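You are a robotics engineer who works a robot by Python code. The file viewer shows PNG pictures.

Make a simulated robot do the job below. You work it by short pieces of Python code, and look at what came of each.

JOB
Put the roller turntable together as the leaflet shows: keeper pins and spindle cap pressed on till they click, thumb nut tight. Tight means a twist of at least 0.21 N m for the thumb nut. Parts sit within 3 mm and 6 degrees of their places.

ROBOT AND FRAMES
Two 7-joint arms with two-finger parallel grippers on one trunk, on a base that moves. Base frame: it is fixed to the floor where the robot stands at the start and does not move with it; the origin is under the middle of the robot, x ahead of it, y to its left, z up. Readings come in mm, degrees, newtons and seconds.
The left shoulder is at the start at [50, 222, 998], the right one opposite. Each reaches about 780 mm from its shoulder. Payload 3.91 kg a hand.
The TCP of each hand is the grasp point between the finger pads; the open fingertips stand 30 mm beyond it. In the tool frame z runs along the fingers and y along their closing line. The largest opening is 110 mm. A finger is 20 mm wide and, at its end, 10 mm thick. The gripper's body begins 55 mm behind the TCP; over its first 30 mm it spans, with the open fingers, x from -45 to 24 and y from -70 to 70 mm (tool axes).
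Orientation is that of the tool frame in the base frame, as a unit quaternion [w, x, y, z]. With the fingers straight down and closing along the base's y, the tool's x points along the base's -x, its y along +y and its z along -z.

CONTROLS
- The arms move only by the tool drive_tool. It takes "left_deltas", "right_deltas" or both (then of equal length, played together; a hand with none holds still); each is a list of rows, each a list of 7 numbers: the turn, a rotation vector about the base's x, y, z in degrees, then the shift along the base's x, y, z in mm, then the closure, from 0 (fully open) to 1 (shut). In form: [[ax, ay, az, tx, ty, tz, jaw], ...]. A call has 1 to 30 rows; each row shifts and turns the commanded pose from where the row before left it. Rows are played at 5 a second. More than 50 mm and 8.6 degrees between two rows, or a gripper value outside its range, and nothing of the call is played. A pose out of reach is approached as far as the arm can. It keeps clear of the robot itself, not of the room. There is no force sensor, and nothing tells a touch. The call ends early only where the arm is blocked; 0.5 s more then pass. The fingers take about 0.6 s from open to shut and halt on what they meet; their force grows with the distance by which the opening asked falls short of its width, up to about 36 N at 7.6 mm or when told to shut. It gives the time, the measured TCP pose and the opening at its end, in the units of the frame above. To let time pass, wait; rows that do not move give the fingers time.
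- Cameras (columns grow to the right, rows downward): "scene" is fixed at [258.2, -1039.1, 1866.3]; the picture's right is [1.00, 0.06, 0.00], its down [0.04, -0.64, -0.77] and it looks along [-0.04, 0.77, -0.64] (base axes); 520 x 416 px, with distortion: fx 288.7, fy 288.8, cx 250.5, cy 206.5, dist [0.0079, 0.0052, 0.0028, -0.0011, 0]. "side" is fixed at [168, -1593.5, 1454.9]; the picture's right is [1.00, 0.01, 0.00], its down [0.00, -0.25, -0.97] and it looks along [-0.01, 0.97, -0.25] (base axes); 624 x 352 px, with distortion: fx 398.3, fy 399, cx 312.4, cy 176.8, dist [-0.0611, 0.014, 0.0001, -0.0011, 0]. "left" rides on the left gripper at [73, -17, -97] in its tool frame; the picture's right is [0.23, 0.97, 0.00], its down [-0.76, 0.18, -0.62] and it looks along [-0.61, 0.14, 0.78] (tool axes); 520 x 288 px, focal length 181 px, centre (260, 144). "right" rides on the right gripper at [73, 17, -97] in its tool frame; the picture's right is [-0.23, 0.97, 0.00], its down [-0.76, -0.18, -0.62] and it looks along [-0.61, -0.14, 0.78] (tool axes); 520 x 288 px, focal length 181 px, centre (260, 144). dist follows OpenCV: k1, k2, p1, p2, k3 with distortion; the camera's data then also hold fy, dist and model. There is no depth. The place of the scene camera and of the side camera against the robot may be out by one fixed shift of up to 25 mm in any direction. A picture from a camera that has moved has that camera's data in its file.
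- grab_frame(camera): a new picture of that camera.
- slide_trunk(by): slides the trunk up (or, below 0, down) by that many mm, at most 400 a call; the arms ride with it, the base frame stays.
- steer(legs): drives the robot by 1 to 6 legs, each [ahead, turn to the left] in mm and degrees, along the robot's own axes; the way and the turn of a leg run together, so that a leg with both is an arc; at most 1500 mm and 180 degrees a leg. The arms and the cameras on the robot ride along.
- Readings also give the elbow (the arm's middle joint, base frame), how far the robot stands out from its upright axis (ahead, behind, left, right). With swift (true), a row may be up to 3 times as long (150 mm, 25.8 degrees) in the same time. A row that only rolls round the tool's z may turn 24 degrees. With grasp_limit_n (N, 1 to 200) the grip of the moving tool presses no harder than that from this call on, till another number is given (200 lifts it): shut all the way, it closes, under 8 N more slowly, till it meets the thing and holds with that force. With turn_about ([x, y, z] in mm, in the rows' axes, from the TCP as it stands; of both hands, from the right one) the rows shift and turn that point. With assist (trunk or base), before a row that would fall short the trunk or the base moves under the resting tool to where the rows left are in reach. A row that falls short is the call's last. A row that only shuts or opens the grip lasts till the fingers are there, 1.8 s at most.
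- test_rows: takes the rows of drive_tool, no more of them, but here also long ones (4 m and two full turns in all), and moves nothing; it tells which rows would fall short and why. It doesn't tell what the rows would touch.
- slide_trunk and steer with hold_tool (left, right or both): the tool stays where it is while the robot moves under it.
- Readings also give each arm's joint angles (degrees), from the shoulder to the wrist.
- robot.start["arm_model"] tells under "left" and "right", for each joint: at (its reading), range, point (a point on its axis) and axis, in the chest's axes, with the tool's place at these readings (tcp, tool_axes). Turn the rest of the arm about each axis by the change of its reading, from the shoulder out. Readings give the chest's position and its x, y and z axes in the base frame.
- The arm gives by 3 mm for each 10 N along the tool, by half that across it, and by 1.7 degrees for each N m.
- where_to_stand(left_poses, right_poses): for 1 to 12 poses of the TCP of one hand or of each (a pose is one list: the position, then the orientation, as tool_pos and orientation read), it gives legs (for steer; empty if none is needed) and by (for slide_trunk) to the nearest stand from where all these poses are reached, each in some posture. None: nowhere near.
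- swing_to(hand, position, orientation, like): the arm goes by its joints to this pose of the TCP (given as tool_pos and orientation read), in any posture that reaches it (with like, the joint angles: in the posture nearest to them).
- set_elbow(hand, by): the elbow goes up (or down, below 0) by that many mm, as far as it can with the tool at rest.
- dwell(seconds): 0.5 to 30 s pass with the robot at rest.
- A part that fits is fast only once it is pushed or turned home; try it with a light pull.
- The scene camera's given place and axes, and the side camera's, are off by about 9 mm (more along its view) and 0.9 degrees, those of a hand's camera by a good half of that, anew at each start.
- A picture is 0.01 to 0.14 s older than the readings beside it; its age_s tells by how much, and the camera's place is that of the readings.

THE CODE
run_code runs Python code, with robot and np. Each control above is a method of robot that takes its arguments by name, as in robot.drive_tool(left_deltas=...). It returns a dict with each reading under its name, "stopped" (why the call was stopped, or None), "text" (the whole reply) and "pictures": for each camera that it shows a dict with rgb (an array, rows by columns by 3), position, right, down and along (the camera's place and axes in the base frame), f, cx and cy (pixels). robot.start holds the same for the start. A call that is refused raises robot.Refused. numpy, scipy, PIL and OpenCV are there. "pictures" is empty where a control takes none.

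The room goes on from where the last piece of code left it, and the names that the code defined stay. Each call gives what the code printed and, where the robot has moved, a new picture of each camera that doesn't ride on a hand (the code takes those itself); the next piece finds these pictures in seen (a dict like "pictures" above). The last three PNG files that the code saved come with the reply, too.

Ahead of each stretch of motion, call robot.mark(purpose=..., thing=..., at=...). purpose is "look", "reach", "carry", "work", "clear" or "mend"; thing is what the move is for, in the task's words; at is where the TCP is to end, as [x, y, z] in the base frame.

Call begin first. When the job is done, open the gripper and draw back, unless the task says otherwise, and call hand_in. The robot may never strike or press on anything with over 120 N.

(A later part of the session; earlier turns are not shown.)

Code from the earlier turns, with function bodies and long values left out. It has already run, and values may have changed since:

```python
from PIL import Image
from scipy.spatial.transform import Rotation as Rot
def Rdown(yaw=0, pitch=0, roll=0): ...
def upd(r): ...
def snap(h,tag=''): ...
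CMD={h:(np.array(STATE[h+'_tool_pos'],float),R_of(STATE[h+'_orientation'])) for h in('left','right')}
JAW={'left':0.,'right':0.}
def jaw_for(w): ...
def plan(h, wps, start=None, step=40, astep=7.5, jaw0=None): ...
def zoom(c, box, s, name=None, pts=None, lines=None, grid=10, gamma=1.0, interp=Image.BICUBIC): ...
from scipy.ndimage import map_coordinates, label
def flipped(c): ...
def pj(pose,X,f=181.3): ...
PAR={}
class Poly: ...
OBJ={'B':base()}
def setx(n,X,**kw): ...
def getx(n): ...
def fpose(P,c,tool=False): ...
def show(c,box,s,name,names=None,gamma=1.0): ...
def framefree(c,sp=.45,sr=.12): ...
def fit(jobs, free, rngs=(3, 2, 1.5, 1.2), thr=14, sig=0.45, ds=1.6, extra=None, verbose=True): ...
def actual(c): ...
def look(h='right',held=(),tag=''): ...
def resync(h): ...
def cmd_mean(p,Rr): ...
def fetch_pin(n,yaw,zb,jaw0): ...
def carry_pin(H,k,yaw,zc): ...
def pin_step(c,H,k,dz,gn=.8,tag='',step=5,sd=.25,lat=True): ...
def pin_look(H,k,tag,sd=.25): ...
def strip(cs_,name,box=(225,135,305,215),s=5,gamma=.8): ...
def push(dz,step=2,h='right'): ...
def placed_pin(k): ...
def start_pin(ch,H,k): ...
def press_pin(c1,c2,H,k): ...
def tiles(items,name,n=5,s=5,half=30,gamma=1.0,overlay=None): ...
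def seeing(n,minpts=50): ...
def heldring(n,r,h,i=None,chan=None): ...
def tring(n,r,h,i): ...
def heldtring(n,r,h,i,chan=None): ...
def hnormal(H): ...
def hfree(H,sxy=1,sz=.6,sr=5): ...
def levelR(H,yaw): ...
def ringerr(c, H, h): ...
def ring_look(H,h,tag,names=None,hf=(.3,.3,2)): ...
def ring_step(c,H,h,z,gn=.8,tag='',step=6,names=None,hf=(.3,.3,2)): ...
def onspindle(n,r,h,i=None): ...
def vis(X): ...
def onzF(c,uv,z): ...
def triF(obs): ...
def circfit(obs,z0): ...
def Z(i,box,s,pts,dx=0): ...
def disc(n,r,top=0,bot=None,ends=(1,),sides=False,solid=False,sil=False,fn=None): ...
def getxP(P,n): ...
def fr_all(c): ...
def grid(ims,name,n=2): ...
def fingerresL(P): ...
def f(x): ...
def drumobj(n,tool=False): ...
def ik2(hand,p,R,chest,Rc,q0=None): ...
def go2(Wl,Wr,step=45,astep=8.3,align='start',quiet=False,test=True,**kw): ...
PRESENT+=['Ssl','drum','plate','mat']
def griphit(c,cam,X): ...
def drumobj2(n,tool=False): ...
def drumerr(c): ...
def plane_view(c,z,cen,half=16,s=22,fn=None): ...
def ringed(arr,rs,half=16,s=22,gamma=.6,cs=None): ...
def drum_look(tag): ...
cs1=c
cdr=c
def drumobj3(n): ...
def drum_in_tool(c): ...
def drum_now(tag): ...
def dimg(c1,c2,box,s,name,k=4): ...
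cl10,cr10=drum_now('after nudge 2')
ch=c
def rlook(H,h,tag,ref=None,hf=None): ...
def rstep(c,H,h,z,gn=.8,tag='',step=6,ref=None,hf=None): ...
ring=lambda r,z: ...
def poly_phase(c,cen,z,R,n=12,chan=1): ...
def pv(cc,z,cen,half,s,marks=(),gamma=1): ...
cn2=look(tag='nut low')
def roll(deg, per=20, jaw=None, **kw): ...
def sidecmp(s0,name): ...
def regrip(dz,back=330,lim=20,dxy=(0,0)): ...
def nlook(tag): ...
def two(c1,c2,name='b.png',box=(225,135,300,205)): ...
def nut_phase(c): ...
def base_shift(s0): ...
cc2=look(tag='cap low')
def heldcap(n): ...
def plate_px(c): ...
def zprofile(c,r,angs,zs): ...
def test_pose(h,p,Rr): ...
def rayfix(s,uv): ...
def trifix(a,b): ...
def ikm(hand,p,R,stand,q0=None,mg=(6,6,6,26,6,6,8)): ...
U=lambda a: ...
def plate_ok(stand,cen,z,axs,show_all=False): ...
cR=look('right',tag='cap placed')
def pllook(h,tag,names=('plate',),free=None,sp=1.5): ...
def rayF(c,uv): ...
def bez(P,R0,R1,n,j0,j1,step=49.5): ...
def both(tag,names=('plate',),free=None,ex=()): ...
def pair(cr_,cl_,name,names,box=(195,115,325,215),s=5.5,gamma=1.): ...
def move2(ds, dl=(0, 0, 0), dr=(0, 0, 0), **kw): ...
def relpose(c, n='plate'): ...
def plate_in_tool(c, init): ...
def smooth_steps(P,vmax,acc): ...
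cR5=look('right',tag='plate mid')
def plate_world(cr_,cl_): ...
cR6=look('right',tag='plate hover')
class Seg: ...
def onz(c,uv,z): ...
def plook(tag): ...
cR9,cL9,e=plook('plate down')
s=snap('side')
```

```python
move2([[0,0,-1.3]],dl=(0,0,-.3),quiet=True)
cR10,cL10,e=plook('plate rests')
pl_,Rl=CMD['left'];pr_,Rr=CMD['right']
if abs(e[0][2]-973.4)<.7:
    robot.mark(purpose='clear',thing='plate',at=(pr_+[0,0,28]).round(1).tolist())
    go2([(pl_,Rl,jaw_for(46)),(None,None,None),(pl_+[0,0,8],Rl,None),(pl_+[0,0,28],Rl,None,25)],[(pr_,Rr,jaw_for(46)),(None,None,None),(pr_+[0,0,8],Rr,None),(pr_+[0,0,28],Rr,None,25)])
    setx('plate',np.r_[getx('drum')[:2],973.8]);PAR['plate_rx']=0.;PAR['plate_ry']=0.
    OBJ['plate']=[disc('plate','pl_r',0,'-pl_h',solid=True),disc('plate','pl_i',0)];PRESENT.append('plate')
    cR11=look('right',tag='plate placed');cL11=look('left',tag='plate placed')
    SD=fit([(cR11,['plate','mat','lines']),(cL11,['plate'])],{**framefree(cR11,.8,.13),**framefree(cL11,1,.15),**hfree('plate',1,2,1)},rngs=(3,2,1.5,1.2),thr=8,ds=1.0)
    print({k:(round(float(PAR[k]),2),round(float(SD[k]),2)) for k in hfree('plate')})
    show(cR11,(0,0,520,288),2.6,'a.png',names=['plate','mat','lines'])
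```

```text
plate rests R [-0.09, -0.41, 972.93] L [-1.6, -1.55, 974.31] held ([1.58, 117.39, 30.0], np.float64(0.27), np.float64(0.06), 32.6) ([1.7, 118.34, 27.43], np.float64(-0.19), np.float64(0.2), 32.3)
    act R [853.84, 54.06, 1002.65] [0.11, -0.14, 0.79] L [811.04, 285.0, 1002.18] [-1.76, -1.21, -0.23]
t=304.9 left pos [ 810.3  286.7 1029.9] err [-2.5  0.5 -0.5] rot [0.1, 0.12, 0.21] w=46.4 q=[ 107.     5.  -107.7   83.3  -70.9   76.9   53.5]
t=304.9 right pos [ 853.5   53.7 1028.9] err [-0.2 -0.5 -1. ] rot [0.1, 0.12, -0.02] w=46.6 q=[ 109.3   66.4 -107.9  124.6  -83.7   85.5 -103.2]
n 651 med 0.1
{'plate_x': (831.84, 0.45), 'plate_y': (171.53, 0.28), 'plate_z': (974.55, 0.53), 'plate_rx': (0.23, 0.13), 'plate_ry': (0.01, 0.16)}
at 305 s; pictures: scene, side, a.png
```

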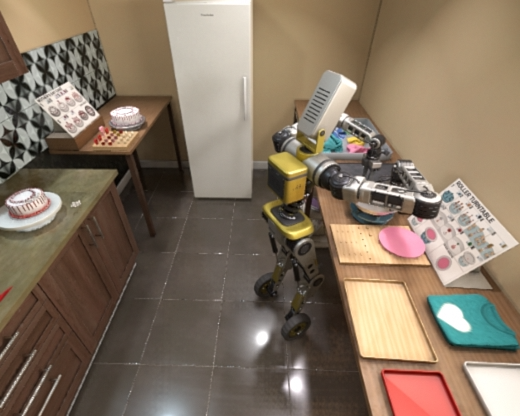

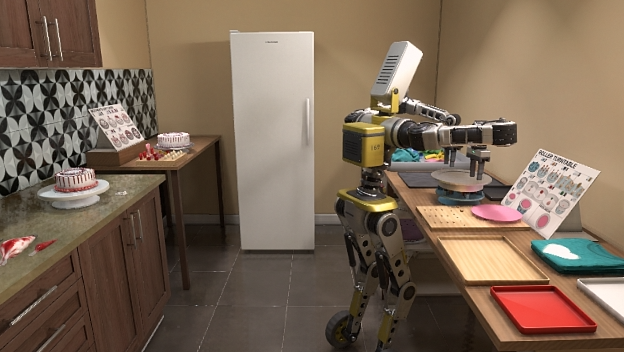

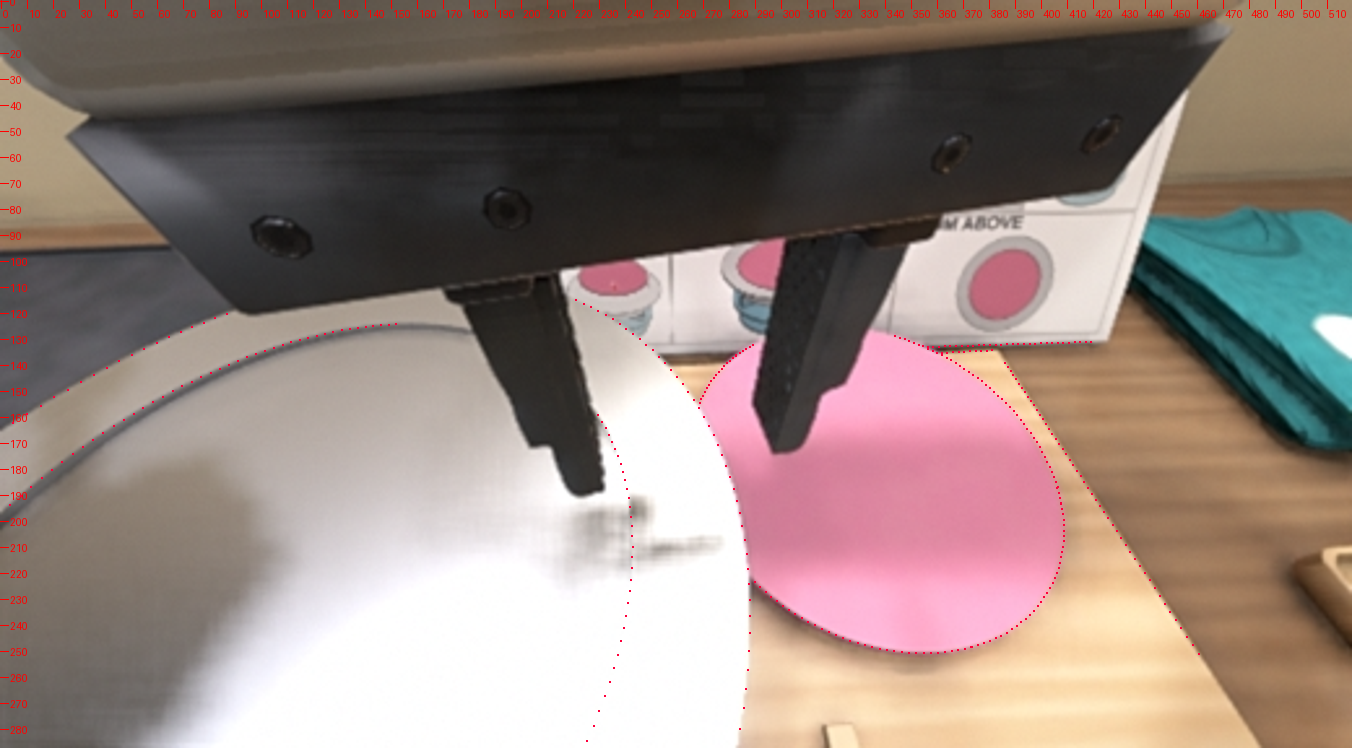

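```python
def mprofile(c,r,angs,zs,ch=None):
    im=flipped(c).astype(float);a=np.radians(angs)
    X=np.stack([np.repeat(PAR['mat_x']+r*np.cos(a),len(zs)),np.repeat(PAR['mat_y']+r*np.sin(a),len(zs)),np.tile(zs,len(a))],-1);uv=pj(fpose(PAR,c),X)
    return np.stack([map_coordinates(im[...,k],[uv[:,1],uv[:,0]],order=3).reshape(len(a),len(zs)).mean(0) for k in range(3)],-1)
zs=np.arange(884,870,-.5)
print({k:round(float(PAR[k]),2) for k in PAR if k.startswith('mat')})
for c,angs in((cn2,np.arange(168,182,.5)),(cs1,np.arange(190,215,.5)),(cc2,np.arange(120,135,.5))):
    print(c['id'],[(float(z),*map(int,v)) for z,v in zip(zs,mprofile(c,PAR['mat_r'],angs,zs))])
def sub(c,box,s): return zoom(c,box,s,None,grid=10)
a=sub(cR11,(335,35,465,140),6);b=sub(cR5,(390,0,520,125),5);d=sub(cdr,(310,60,440,140),6)
im=Image.new('RGB',(1440,1120));im.paste(a,(0,0));im.paste(b,(790,0));im.paste(d,(0,635));im.save('a.png')
zoom(cs1,(100,140,200,180),13,'b.png')
```

```text
{'mat_x': 909.75, 'mat_y': -56.39, 'mat_z': 881.57, 'mat_rx': -0.1, 'mat_ry': -0.12, 'mat_r': 100.0, 'mat_h': 0.03}
138 [(884.0, 252, 179, 210), (883.5, 252, 180, 211), (883.0, 254, 182, 211), (882.5, 251, 180, 208), (882.0, 239, 168, 194), (881.5, 216, 145, 168), (881.0, 185, 115, 135), (880.5, 155, 85, 101), (880.0, 131, 62, 75), (879.5, 118, 50, 60), (879.0, 114, 46, 54), (878.5, 114, 47, 53), (878.0, 114, 49, 54), (877.5, 113, 50, 53), (877.0, 109, 48, 50), (876.5, 103, 46, 47), (876.0, 99, 45, 44), (875.5, 96, 44, 42), (875.0, 94, 45, 41), (874.5, 93, 46, 42), (874.0, 92, 47, 42), (873.5, 91, 48, 42), (873.0, 90, 49, 41), (872.5, 90, 49, 41), (872.0, 90, 51, 42), (871.5, 92, 53, 43), (871.0, 95, 56, 45), (870.5, 98, 59, 48)]
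123 [(884.0, 150, 133, 134), (883.5, 151, 134, 135), (883.0, 152, 135, 136), (882.5, 152, 133, 134), (882.0, 149, 125, 126), (881.5, 139, 110, 111), (881.0, 125, 92, 92), (880.5, 112, 77, 75), (880.0, 105, 67, 65), (879.5, 103, 64, 61), (879.0, 103, 64, 60), (878.5, 104, 65, 61), (878.0, 104, 65, 60), (877.5, 102, 65, 60), (877.0, 99, 63, 58), (876.5, 94, 61, 54), (876.0, 89, 58, 51), (875.5, 85, 56, 48), (875.0, 83, 55, 47), (874.5, 83, 56, 48), (874.0, 84, 57, 48), (873.5, 85, 59, 50), (873.0, 86, 60, 50), (872.5, 87, 61, 51), (872.0, 87, 62, 52), (871.5, 88, 63, 52), (871.0, 89, 64, 53), (870.5, 91, 66, 54)]
177 [(884.0, 187, 169, 177), (883.5, 195, 176, 185), (883.0, 202, 181, 192), (882.5, 208, 181, 193), (882.0, 207, 171, 184), (881.5, 197, 153, 166), (881.0, 182, 129, 143), (880.5, 168, 108, 121), (880.0, 157, 93, 105), (879.5, 153, 84, 97), (879.0, 153, 81, 93), (878.5, 155, 82, 92), (878.0, 155, 83, 91), (877.5, 153, 82, 89), (877.0, 149, 81, 85), (876.5, 143, 78, 80), (876.0, 138, 76, 75), (875.5, 134, 74, 71), (875.0, 130, 73, 68), (874.5, 128, 73, 66), (874.0, 128, 73, 65), (873.5, 129, 75, 65), (873.0, 131, 77, 66), (872.5, 135, 80, 69), (872.0, 139, 84, 72), (871.5, 144, 88, 75), (871.0, 148, 91, 77), (870.5, 152, 95, 80)]
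at 305 s; pictures: a.png, b.png
```

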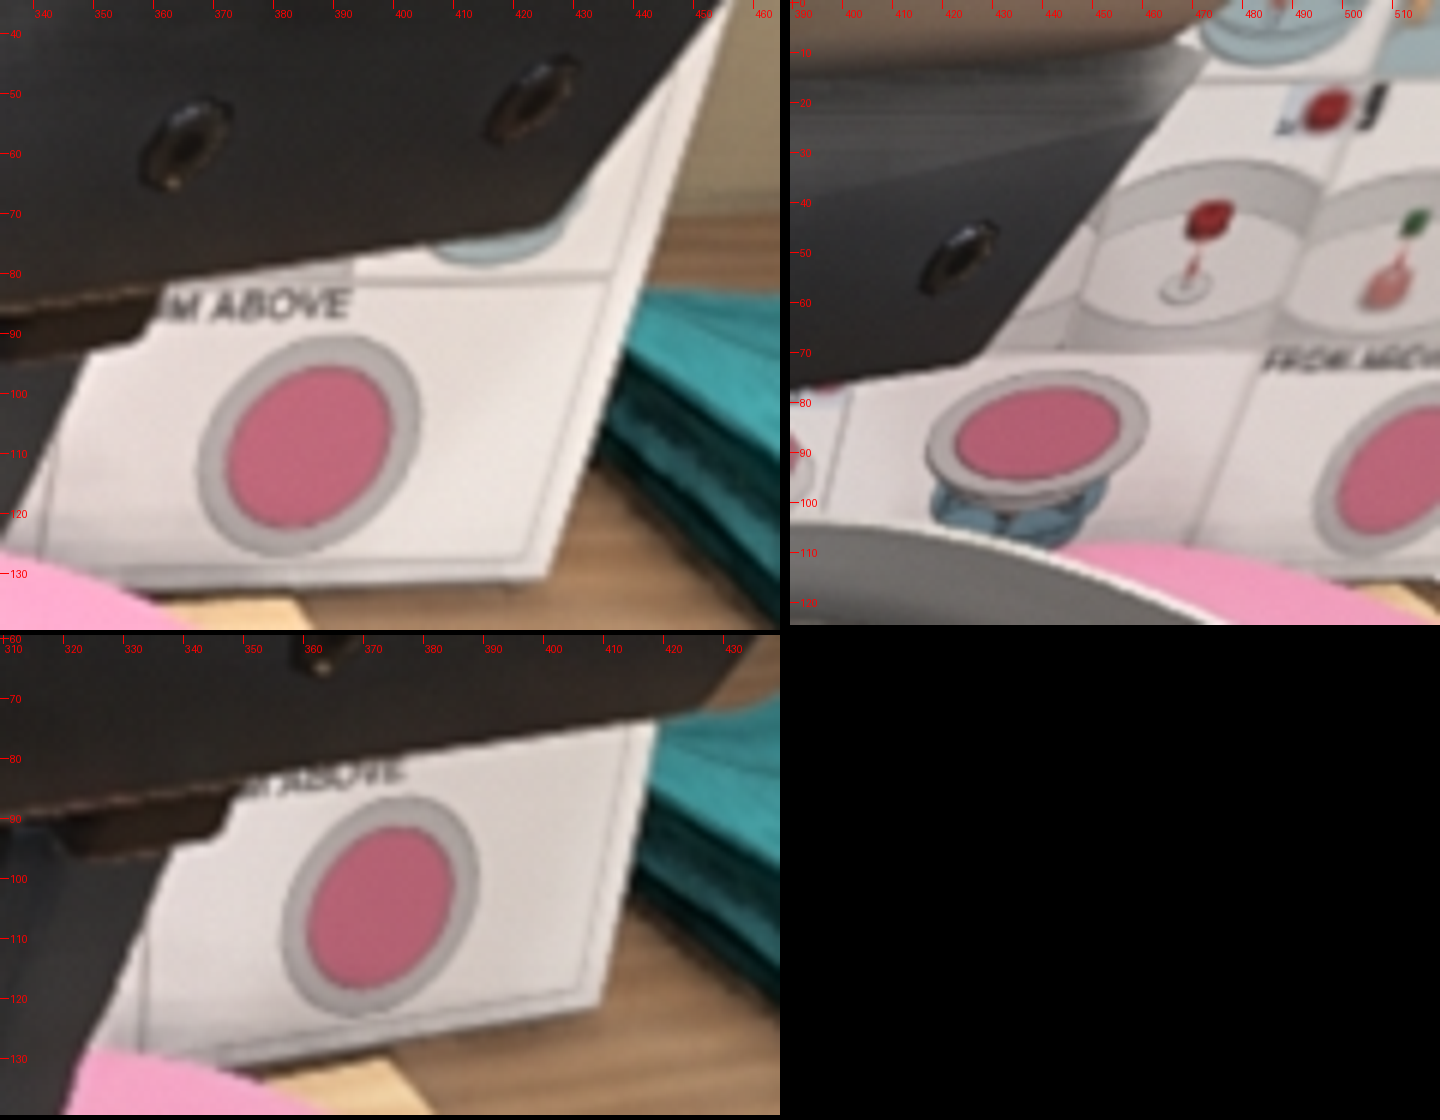

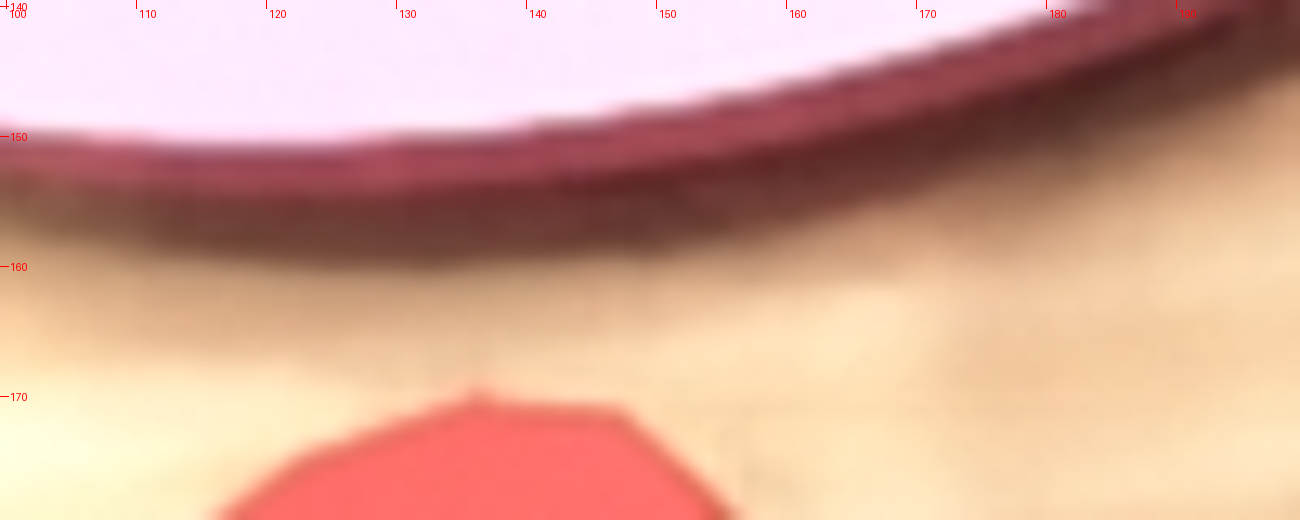

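```python
def rayplane(c,uv,p0,n):
    o,d=rayF(c,np.array(uv,float));return o+d*((p0-o)@n)/(d@n)
n0=np.array([-np.cos(np.radians(31)),0,np.sin(np.radians(31))]);X0=rayplane(cR11,(386,109),np.array([1010,0,853.]),n0);print(X0,rayplane(cdr,(372.5,105),np.array([1010,0,853.]),n0))
setx('lfd',X0);PAR.update(lfd_t=31.,lfd_w=0.,lfd_r=np.linalg.norm(rayplane(cR11,(399.5,107),np.array([1010,0,853.]),n0)-X0))
def lfn(P): return (Rot.from_euler('z',P['lfd_w'],degrees=True)*Rot.from_euler('y',-(90-P['lfd_t']),degrees=True)).as_matrix()
OBJ['lfd']=[disc('lfd','lfd_r',0,fn=lambda P:(getxP(P,'lfd'),lfn(P)))]
SD=fit([(c,['lfd']) for c in(cR11,cdr,cR6,cR5,cR9,cr10,ch)],{'lfd_x':(PAR['lfd_x'],10),'lfd_y':(PAR['lfd_y'],10),'lfd_z':(PAR['lfd_z'],10),'lfd_t':(31,5),'lfd_w':(0,2),'lfd_r':(PAR['lfd_r'],3)},rngs=(4,3,2,1.5,1.2),thr=12,ds=1.0)
print({k:(round(float(PAR[k]),2),round(float(SD[k]),2)) for k in SD})
nL=lfn(PAR)[:,2];pL=getx('lfd')
for z in(853,877,891,962,1004): print(z,[round(pL[0]-(nL[1]*(y-pL[1])+nL[2]*(z-pL[2]))/nL[0],1) for y in(-150,0,100)])
a=show(cR11,(335,35,465,140),6,None,names=['lfd']);b=show(cR5,(390,0,520,125),5,None,names=['lfd'])
im=Image.new('RGB',(1440,630));im.paste(a,(0,0));im.paste(b,(790,0));im.save('a.png')
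M=getx('mat')
for hd in(-10,-15,-20,-25):
    st=(417,100,hd,1197)
    o=[]
    for cen in(np.r_[M[:2],906.5],np.r_[832,171,1005]):
        qr,er=ikm('right',cen-106.8*U(45),Rdown(45),st);ql,el=ikm('left',cen+106.8*U(45),Rdown(45),st);o.append((round(er,1),round(el,1),qr.round().astype(int).tolist(),ql.round().astype(int).tolist()))
    print(hd,o)
```

```text
[1032.8 -189.7  890.9] [1033.  -187.9  891.3]
n 1009 med 0.1
{'lfd_x': (1032.37, 0.33), 'lfd_y': (-194.27, 0.39), 'lfd_z': (892.17, 0.3), 'lfd_t': (29.6, 0.37), 'lfd_w': (-1.93, 0.41), 'lfd_r': (26.09, 0.09)}
853 [np.float64(1011.6), np.float64(1016.7), np.float64(1020.0)]
877 [np.float64(1025.2), np.float64(1030.3), np.float64(1033.7)]
891 [np.float64(1033.2), np.float64(1038.3), np.float64(1041.6)]
962 [np.float64(1073.6), np.float64(1078.6), np.float64(1082.0)]
1004 [np.float64(1097.4), np.float64(1102.5), np.float64(1105.9)]
-10 [(np.float64(22.0), np.float64(0.0), [102, 31, -125, 101, -90, 60, -164], [80, -5, -93, 31, -93, 80, -88]), (np.float64(0.0), np.float64(0.0), [99, 5, -99, 102, -82, 80, -140], [99, 49, -103, 99, -85, 83, -76])]
-15 [(np.float64(28.8), np.float64(0.0), [101, 24, -124, 97, -90, 59, -164], [82, 6, -96, 46, -91, 79, -80]), (np.float64(0.0), np.float64(0.0), [98, 0, -98, 97, -83, 81, -144], [100, 57, -103, 104, -86, 84, -74])]
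-20 [(np.float64(36.2), np.float64(0.0), [100, 18, -123, 94, -90, 59, -164], [82, 16, -97, 56, -91, 78, -75]), (np.float64(0.0), np.float64(0.0), [97, -5, -96, 93, -84, 83, -147], [99, 65, -102, 109, -87, 86, -72])]
-25 [(np.float64(43.9), np.float64(0.0), [100, 11, -123, 90, -90, 58, -164], [83, 25, -98, 65, -91, 77, -70]), (np.float64(0.0), np.float64(0.0), [95, -11, -95, 88, -85, 84, -151], [98, 74, -100, 113, -89, 87, -72])]
at 305 s; pictures: a.png
```

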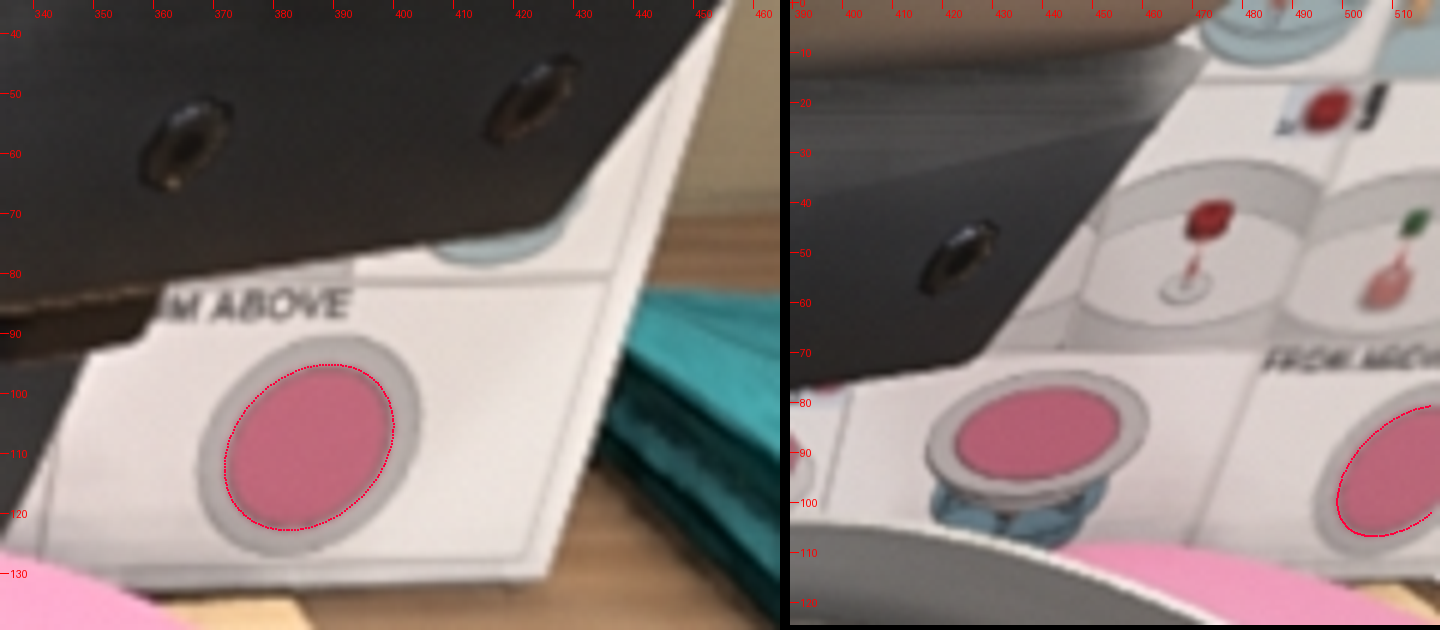

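```python
PAR['mat_h']=4.8
M=getx('mat').copy();PH=45.;WM=50.
RM=np.sqrt(100**2-(WM/2)**2)+10
mL=np.r_[M[:2],906.4]+RM*U(PH);mR=np.r_[M[:2],906.4]-RM*U(PH)
st=(417,100,-15,1197)
for cen in(np.r_[M[:2],906.5],np.r_[832,171,1005]):
    qr,er=ikm('right',cen-RM*U(PH),Rdown(PH-180),st,q0=np.array([100,24,-120,97,-90,60,0.]));ql,el=ikm('left',cen+RM*U(PH),Rdown(PH+180),st,q0=np.array([90,20,-100,60,-90,80,100.]));print(round(er,1),round(el,1),qr.round(),ql.round())
robot.mark(purpose='reach',thing='mat',at=mL.round(1).tolist())
r=upd(robot.steer(legs=[[0,-45]]));print(r['text']);resync('left');resync('right')
```

```text
0.0 0.0 [  90.   28. -109.   90.  -90.   71.    2.] [ 82.   6. -96.  46. -91.  79. 100.]
0.0 0.0 [ 100.   -0. -100.   97.  -81.   79.   36.] [ 100.   57. -103.  104.  -86.   84.  106.]
time: 307.9
left_tool_pos: [830.5, -45.4, 1030.5]
left_orientation: [-0.001, 0.955, -0.296, -0.001]
left_grip_width: 46.4
left_joint angles: [106.9, 4.9, -107.6, 83.1, -70.9, 76.9, 53.4]
left_elbow: [799.3, 237.1, 1280.5]
right_tool_pos: [696.3, -240.3, 1029.8]
right_orientation: [0.0, 0.298, 0.955, 0.001]
right_grip_width: 46.6
right_joint angles: [109.2, 66.6, -107.8, 124.5, -83.7, 85.5, -103.3]
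right_elbow: [471.7, -419.9, 1238.4]
trunk travel left (down, up): [-441.0, 41.0]
robot x, y, heading: [418.0, 99.2, -14.3]
stands out: [535.0, 293.0, 293.0, 553.0]
chest position: [417.5, 98.6, 1199.5]
chest axes: [[0.9685, -0.2491, 0.0], [0.2491, 0.9685, 0.0001], [0.0, -0.0001, 1.0]]
at 308 s; pictures: scene, side
```

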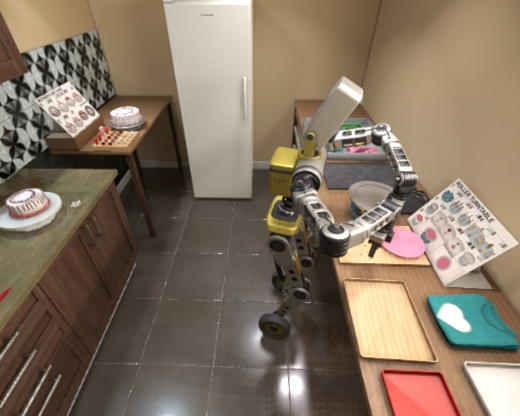

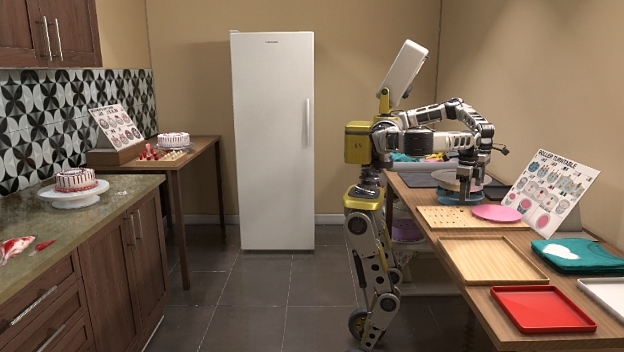

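```python
RLm=Rdown(PH+180,1.5);RRm=Rdown(PH-180,-1.5)
mL=np.r_[M[:2],906.4]+(RM+.7)*U(PH);mR=np.r_[M[:2],906.4]-(RM+.7)*U(PH)
hL=mL+3*U(PH)+[0,0,22];hR=mR-3*U(PH)+[0,0,22]
pl_,Rl=CMD['left'];pr_,Rr=CMD['right']
Wl=bez([pl_,np.r_[930,-15,1040],np.r_[hL[:2],1035],hL+[0,0,14]],Rl,RLm,12,JAW['left'],jaw_for(WM))+[(hL,RLm)]
Wr=bez([pr_,np.r_[770,-190,1025],np.r_[hR[:2],1000],hR+[0,0,14]],Rr,RRm,12,JAW['right'],jaw_for(WM))+[(hR,RRm)]
rl,_,_=plan('left',Wl+[(hL-[0,0,23],RLm)],astep=8.5);rr,_,_=plan('right',Wr+[(hR-[0,0,23],RRm)],astep=8.5);t=robot.test_rows(left_deltas=rl,right_deltas=rr)['text'];print(len(rl),len(rr),t)
if 'every row' in t and len(rl)==len(rr):
    go2(Wl,Wr,astep=8.5)
    OBJ['mat']=[disc('mat','mat_r',0,'-mat_h',solid=True)]
    cRm=look('right',tag='mat hover');cLm=look('left',tag='mat hover')
    fit([(cRm,['mat','plate']),(cLm,['mat','plate'])],{**framefree(cRm,1,.15),**framefree(cLm,1.2,.15)},rngs=(4,3,2,1.5,1.2),thr=8,ds=1.0)
    for c,g_,R_ in((cRm,hR,RRm),(cLm,hL,RLm)): print(actual(c)[0]-g_,actual(c)[0]-c['tp'],np.degrees((actual(c)[1]*R_.inv()).as_rotvec()).round(2).tolist())
    show(cRm,(0,0,520,288),2.6,'a.png',names=['mat','plate']);show(cLm,(0,0,520,288),2.6,'b.png',names=['mat','plate'])
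    zoom(snap('side'),(430,130,560,240),9,'c.png')
```

```text
14 14 every row is in reach
t=311.0 left pos [986.4  21.6 927.3] err [-1.5 -0.2 -1.1] rot [0.15, -0.07, -0.08] w=49.4 q=[  92.     5.1 -117.4   48.1  -68.1   71.3   98.1]
t=311.0 right pos [ 830.7 -133.9  928.4] err [-0.9  0.6  0. ] rot [-0.22, -0.08, 0.03] w=49.6 q=[  94.2   30.6 -111.6   94.6  -88.1   69.     3.6]
n 155 med 0.19
[-0.5  0.1 -1. ] [ 0.4 -0.6 -1. ] [-0.22, -0.16, 0.03]
[-3.5 -0.7 -3.6] [-2.  -0.5 -2.5] [0.1, -0.12, -0.21]
at 311 s; pictures: scene, side, a.png, b.png, c.png
```

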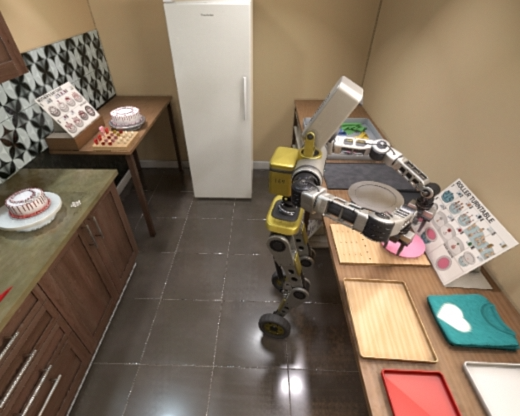

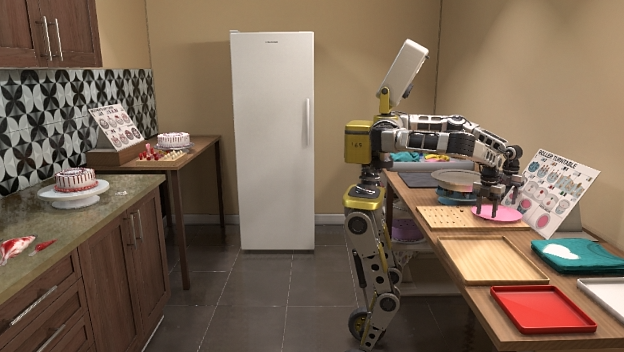

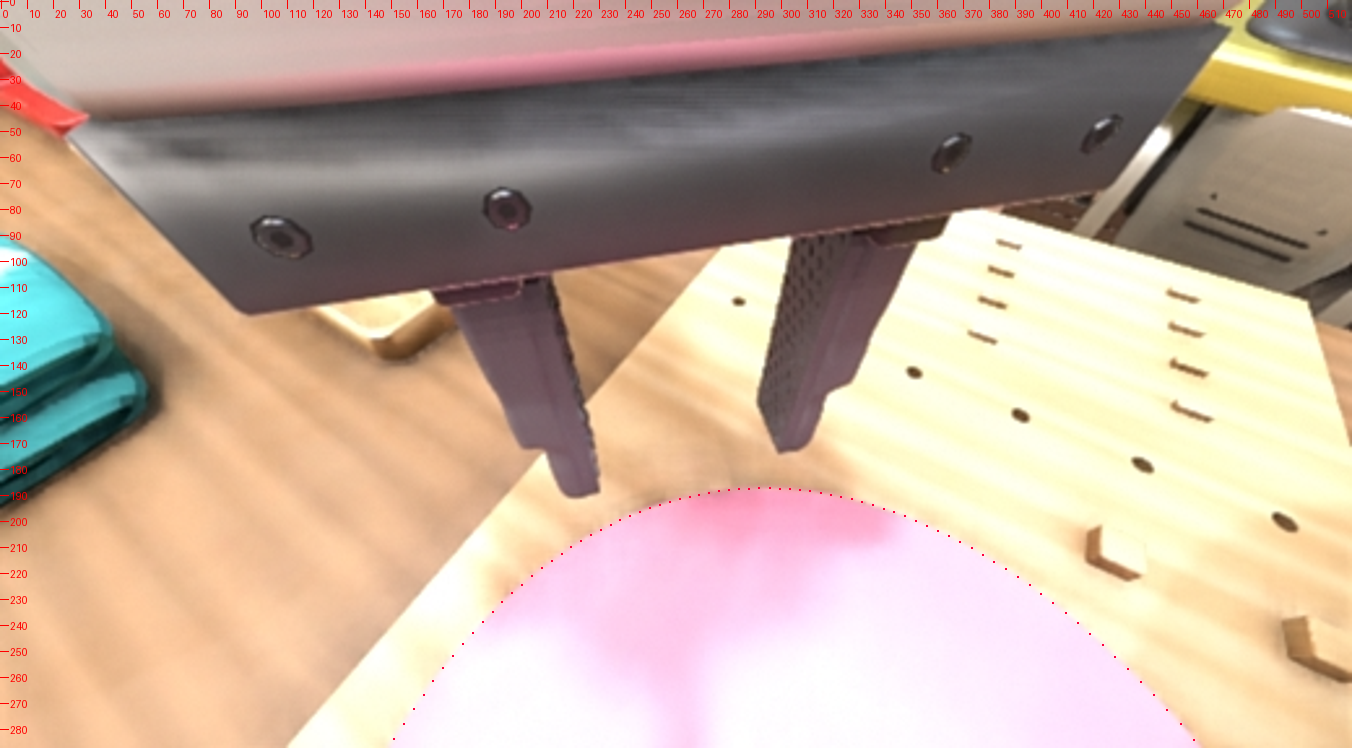

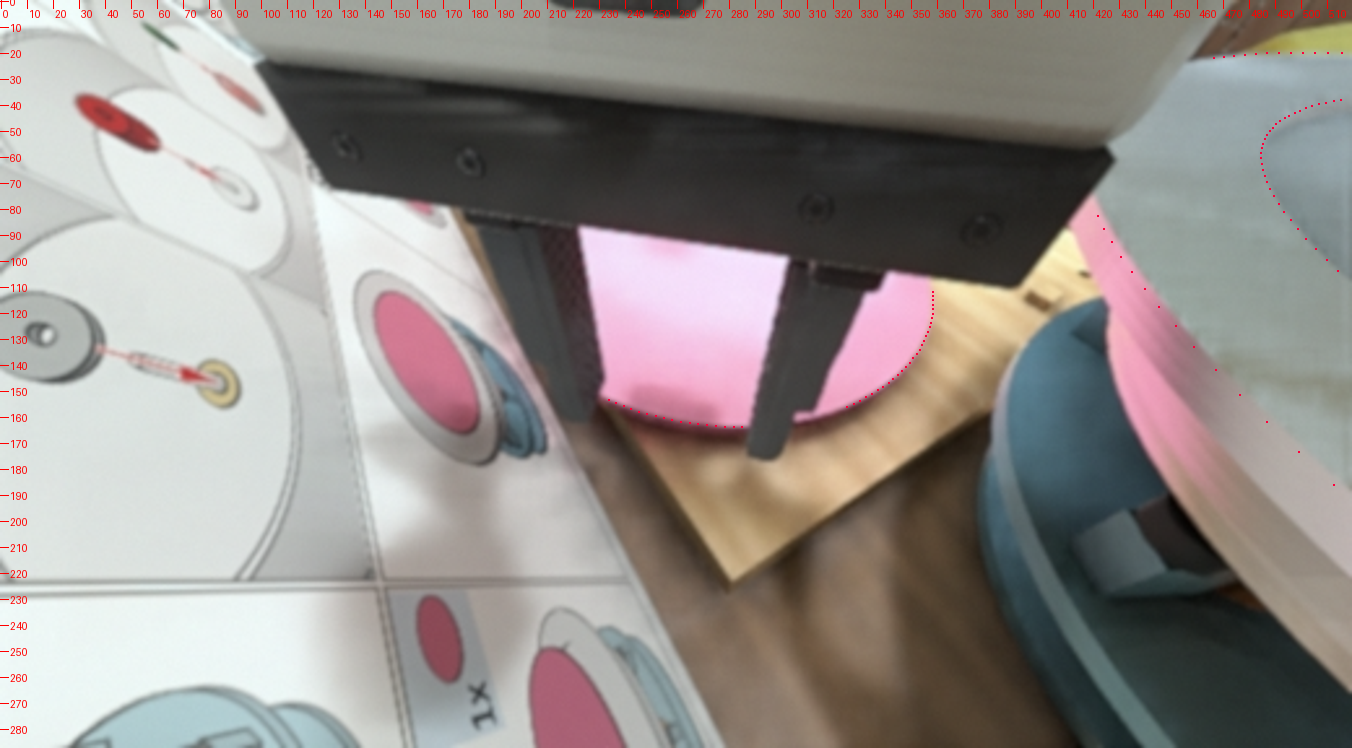

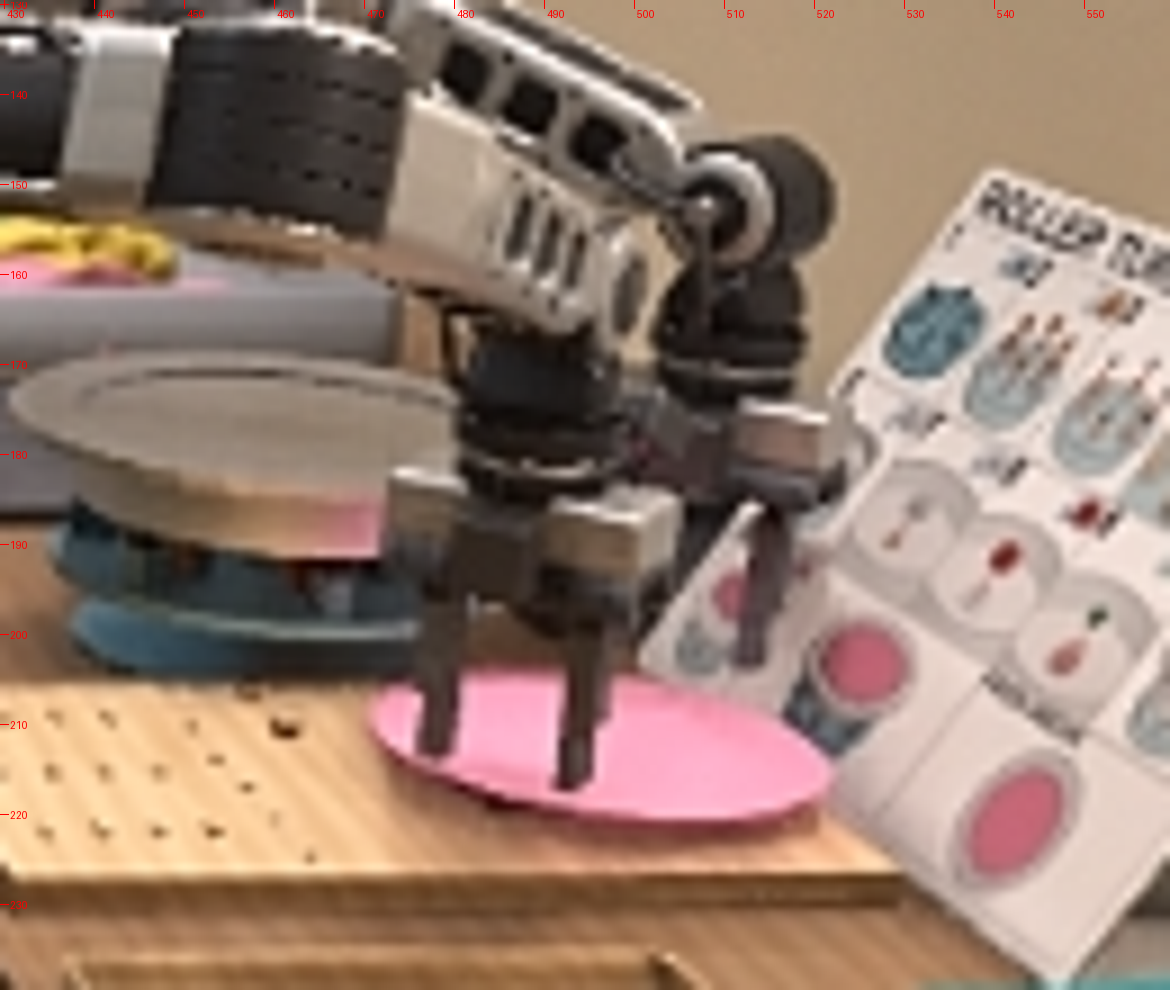

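```python
PAR.update(bl_y0=67.,bl_y1=67.,bf_x2=992.5)
print([onz(cR,q,867.1).round(1).tolist() for q in((388,249),(422,284))],[onz(cLm,q,867.1).round(1).tolist() for q in((280,222),(375,160),(240,163))])
OBJ['lines2']=[Seg(lambda P:(np.array([700,P['bl_y0'],P['bd_z']]),np.array([985,P['bl_y1'],P['bd_z']]))),Seg(lambda P:(np.array([P['bf_x2'],5,P['bd_z']]),np.array([P['bf_x2'],60,P['bd_z']])))]
for k in range(6): PAR['f%d_%d'%(cLm['id'],k)]=0.
fr={**framefree(cRm,1,.15),**framefree(cLm,1.,.15),**framefree(cR11,.8,.13),**framefree(cL11,1,.15),**hfree('plate',1,1.5,.15),'pl_h':(7,1)}
SD=fit([(cRm,['mat','lines']),(cLm,['mat','plate','B']),(cR11,['plate','mat','lines']),(cL11,['plate'])],fr,rngs=(4,3,2,1.5,1.2),thr=8,ds=1.0)
print({k:(round(float(PAR[k]),2),round(float(SD[k]),2)) for k in fr})
for c,g_,R_ in((cRm,hR,RRm),(cLm,hL,RLm)): print(actual(c)[0]-g_,actual(c)[0]-c['tp'],np.degrees((actual(c)[1]*R_.inv()).as_rotvec()).round(2).tolist())
show(cLm,(200,0,520,288),4,'b.png',names=['mat','plate','B','lines2'])
```

```text
[[716.0, 68.1, 867.1], [675.7, 69.0, 867.1]] [[990.5, 64.4, 867.1], [870.2, 68.2, 867.1], [991.8, -2.3, 867.1]]
n 918 med 0.1
{'f225_0': (0.65, 0.29), 'f225_1': (-0.87, 0.31), 'f225_2': (-1.22, 0.34), 'f225_3': (-0.03, 0.13), 'f225_4': (0.03, 0.14), 'f225_5': (0.0, 0.11), 'f226_0': (-0.53, 0.23), 'f226_1': (0.08, 0.19), 'f226_2': (-0.36, 0.31), 'f226_3': (-0.05, 0.12), 'f226_4': (-0.01, 0.09), 'f226_5': (-0.07, 0.08), 'f223_0': (-0.07, 0.28), 'f223_1': (-0.55, 0.27), 'f223_2': (0.85, 0.27), 'f223_3': (0.14, 0.06), 'f223_4': (-0.01, 0.09), 'f223_5': (0.0, 0.08), 'f224_0': (-0.62, 0.47), 'f224_1': (1.6, 0.28), 'f224_2': (0.96, 0.42), 'f224_3': (-0.04, 0.1), 'f224_4': (0.02, 0.11), 'f224_5': (-0.01, 0.14), 'plate_x': (831.0, 0.37), 'plate_y': (171.75, 0.23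), 'plate_z': (976.07, 0.28), 'plate_rx': (0.07, 0.09), 'plate_ry': (0.01, 0.09), 'pl_h': (7.0, 1.0)}
[-0.6  0.1 -1.4] [ 0.3 -0.6 -1.4] [-0.2, -0.12, 0.08]
[-2.1 -0.  -1.5] [-0.6  0.2 -0.4] [0.08, -0.05, -0.19]
at 311 s; pictures: b.png
```

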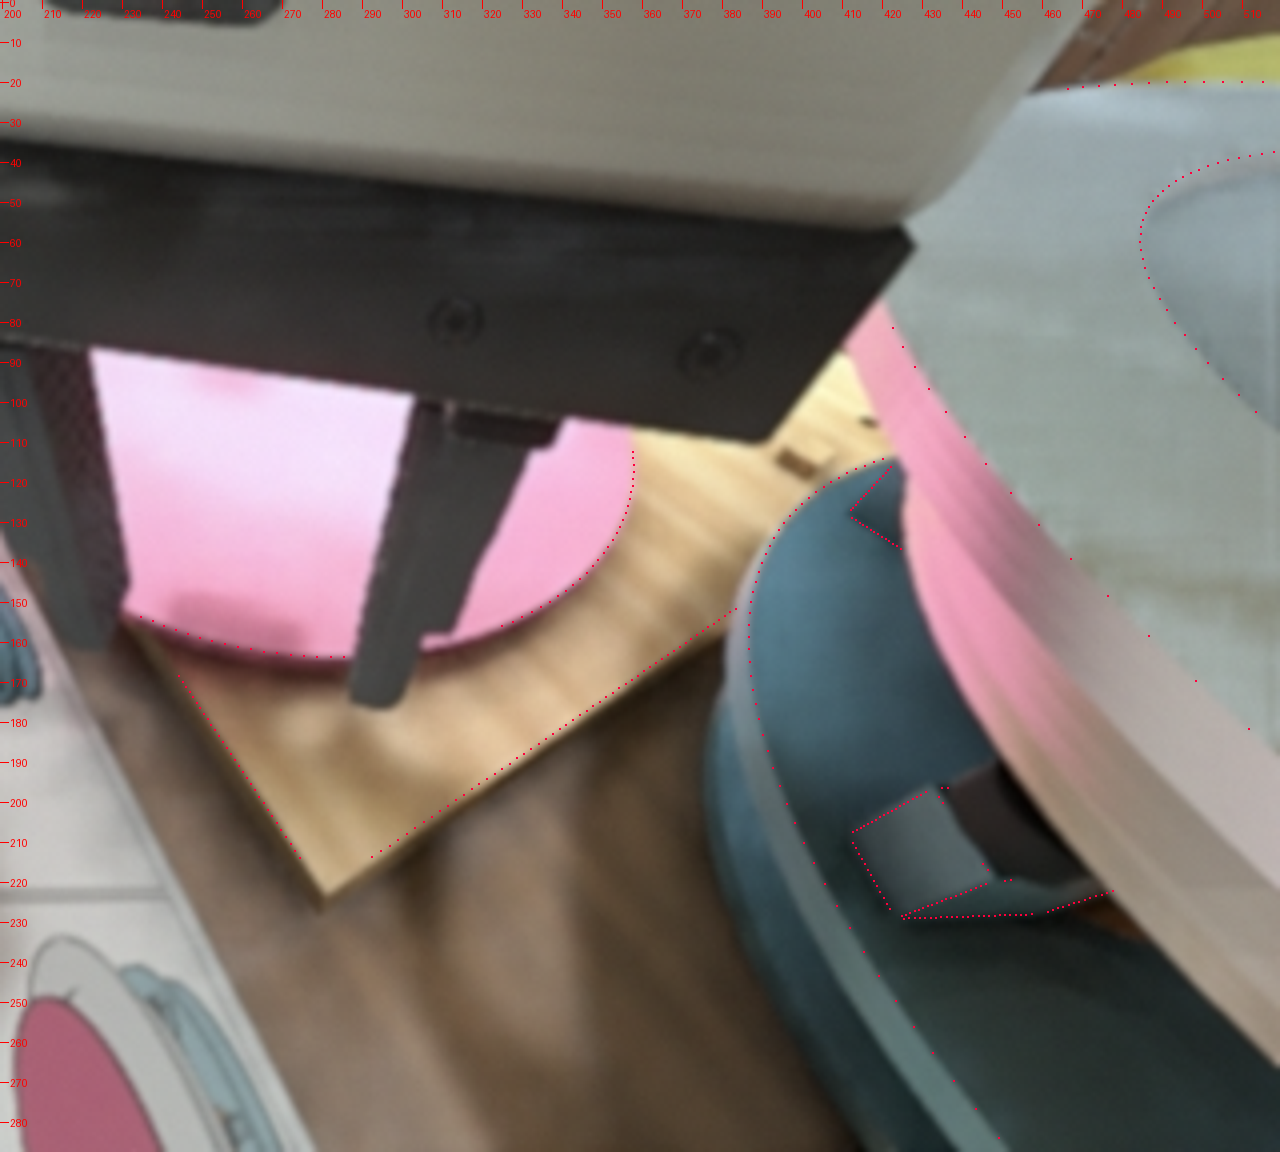

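```python
eL=actual(cLm)[0]-hL;eR=actual(cRm)[0]-hR
pl_,_=CMD['left'];pr_,_=CMD['right']
cl_=-eL*[.8,.8,.7];cr_=-eR*[.8,.8,.7]
go2([(pl_+cl_+[0,0,-6],RLm),(pl_+cl_+[0,0,-22],RLm,None,6)],[(pr_+cr_+[0,0,-6],RRm),(pr_+cr_+[0,0,-22],RRm,None,6)])
def mlook(tag,free=None,nr=('mat','lines'),nl=('mat','plate','B')):
    cr_=look('right',tag=tag);cl_=look('left',tag=tag)
    fit([(cr_,list(nr)),(cl_,list(nl))],{**framefree(cr_,1.,.15),**framefree(cl_,1.,.15),**(free or {})},rngs=(3,2,1.5,1.2),thr=8,ds=1.0,verbose=False)
    for c,sg in((cr_,-1),(cl_,1)):
        pa,Ra=actual(c);w=c['w']/2;xs=10 if sg<0 else -10
        T=pa+Ra.apply([[xs,w,28],[xs,-w,28]]);tip=(pa+Ra.apply([[xs,w,30.7],[xs,-w,30.7]]))[:,2]
        print('  ',c['hand'],tag,'act',pa.round(2).tolist(),'act-cmd',(pa-c['cmd'][0]).round(2).tolist(),'rot',np.degrees((Ra*c['cmd'][1].inv()).as_rotvec()).round(2).tolist(),'w',c['w'],'gaps',(np.linalg.norm((T-getx('mat'))[:,:2],axis=1)-100).round(2).tolist(),'tips below top',(PAR['mat_z']-tip).round(2).tolist())
    return cr_,cl_
cRm1,cLm1=mlook('mat low')
pair(cRm1,cLm1,'a.png',['mat'],box=(195,120,325,215))
```

```text
t=312.2 left pos [989.8  22.3 907.5] err [0.3 0.5 0.1] rot [0.15, -0.07, -0.08] w=49.4 q=[  89.3    4.  -117.7   45.   -68.5   70.1   96.6]
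t=312.2 right pos [ 831.5 -134.2  907.4] err [-0.6  0.4 -0. ] rot [-0.22, -0.08, 0.03] w=49.6 q=[  91.9   29.9 -112.4   93.2  -89.8   67.1    3.5]
   right mat low act [831.5, -134.21, 906.49] act-cmd [-0.61, 0.38, -0.91] rot [-0.18, -0.07, 0.17] w 49.6 gaps [2.57, 2.84] tips below top [5.44, 5.6]
   left mat low act [988.48, 22.5, 906.69] act-cmd [-1.07, 0.73, -0.75] rot [0.03, 0.01, -0.25] w 49.4 gaps [3.57, 3.86] tips below top [5.32, 5.3]
at 312 s; pictures: scene, side, a.png
```

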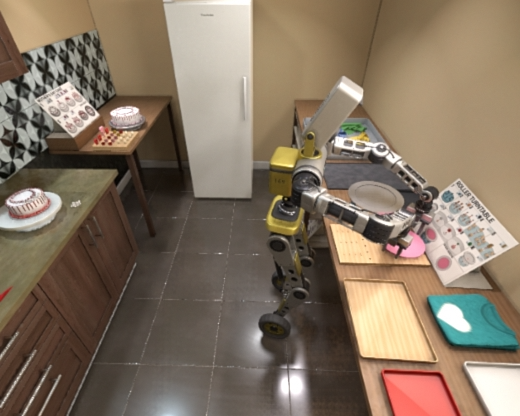

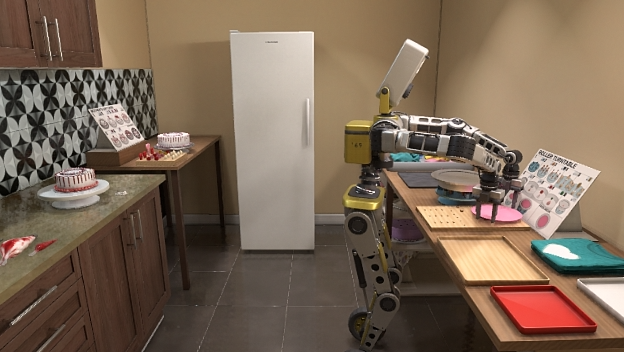

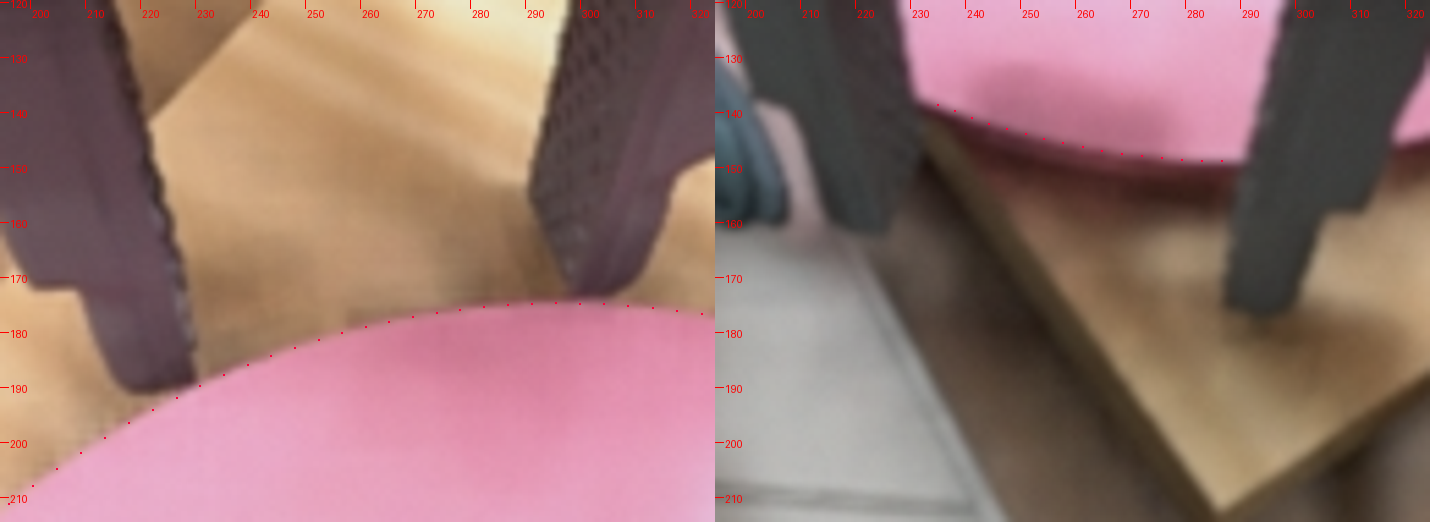

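```python
pl_,_=CMD['left'];pr_,_=CMD['right'];u=U(PH)
go2([(pl_-u*3.3-[0,0,.6],RLm),(pl_-u*5.1-[0,0,.6],RLm),(pl_-u*6.8-[0,0,.6],RLm)],[(pr_+u*2.3-[0,0,.5],RRm),(pr_+u*4.1-[0,0,.5],RRm),(pr_+u*5.8-[0,0,.5],RRm)])
mfree=lambda s=1,sz=.3,sr=.2:hfree('mat',s,sz,sr)
M0=getx('mat').copy()
cRm2,cLm2=mlook('mat squeezed',free=mfree());print(getx('mat')-M0,PAR['mat_rx'],PAR['mat_ry'])
for c in(cRm1,cRm2,cLm1,cLm2): print(c['hand'],round(float((actual(c)[0]-c['cmd'][0])@u),2),round(float((c['tp']-c['cmd'][0])@u),2))
pair(cRm2,cLm2,'a.png',['mat'],box=(195,120,325,215))
```

```text
t=313.0 left pos [985.2  18.8 907.8] err [0.5 1.8 1. ] rot [0.3, -0.13, -0.08] w=49.5 q=[  89.6    3.9 -117.9   46.2  -68.9   69.7   97.9]
t=313.0 right pos [ 835.  -131.4  905.6] err [-1.2 -0.9 -1.3] rot [-0.45, 0.2, -0.08] w=49.6 q=[  91.6   29.  -112.3   92.2  -89.6   67.4    3.5]
   right mat squeezed act [834.74, -131.8, 905.51] act-cmd [-1.48, -1.31, -1.39] rot [-0.42, 0.15, 0.01] w 49.6 gaps [-0.72, -0.85] tips below top [6.45, 6.62]
   left mat squeezed act [984.63, 19.43, 906.38] act-cmd [-0.11, 2.47, -0.47] rot [0.22, -0.1, -0.11] w 49.5 gaps [-1.39, -0.89] tips below top [5.67, 5.6]
[ 0.2  0.1 -0. ] -0.07027966594548772 -0.07541232032644707
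right -0.16 -0.16
right -1.97 -1.5
left -0.24 0.56
left 1.67 1.63
at 313 s; pictures: scene, side, a.png
```

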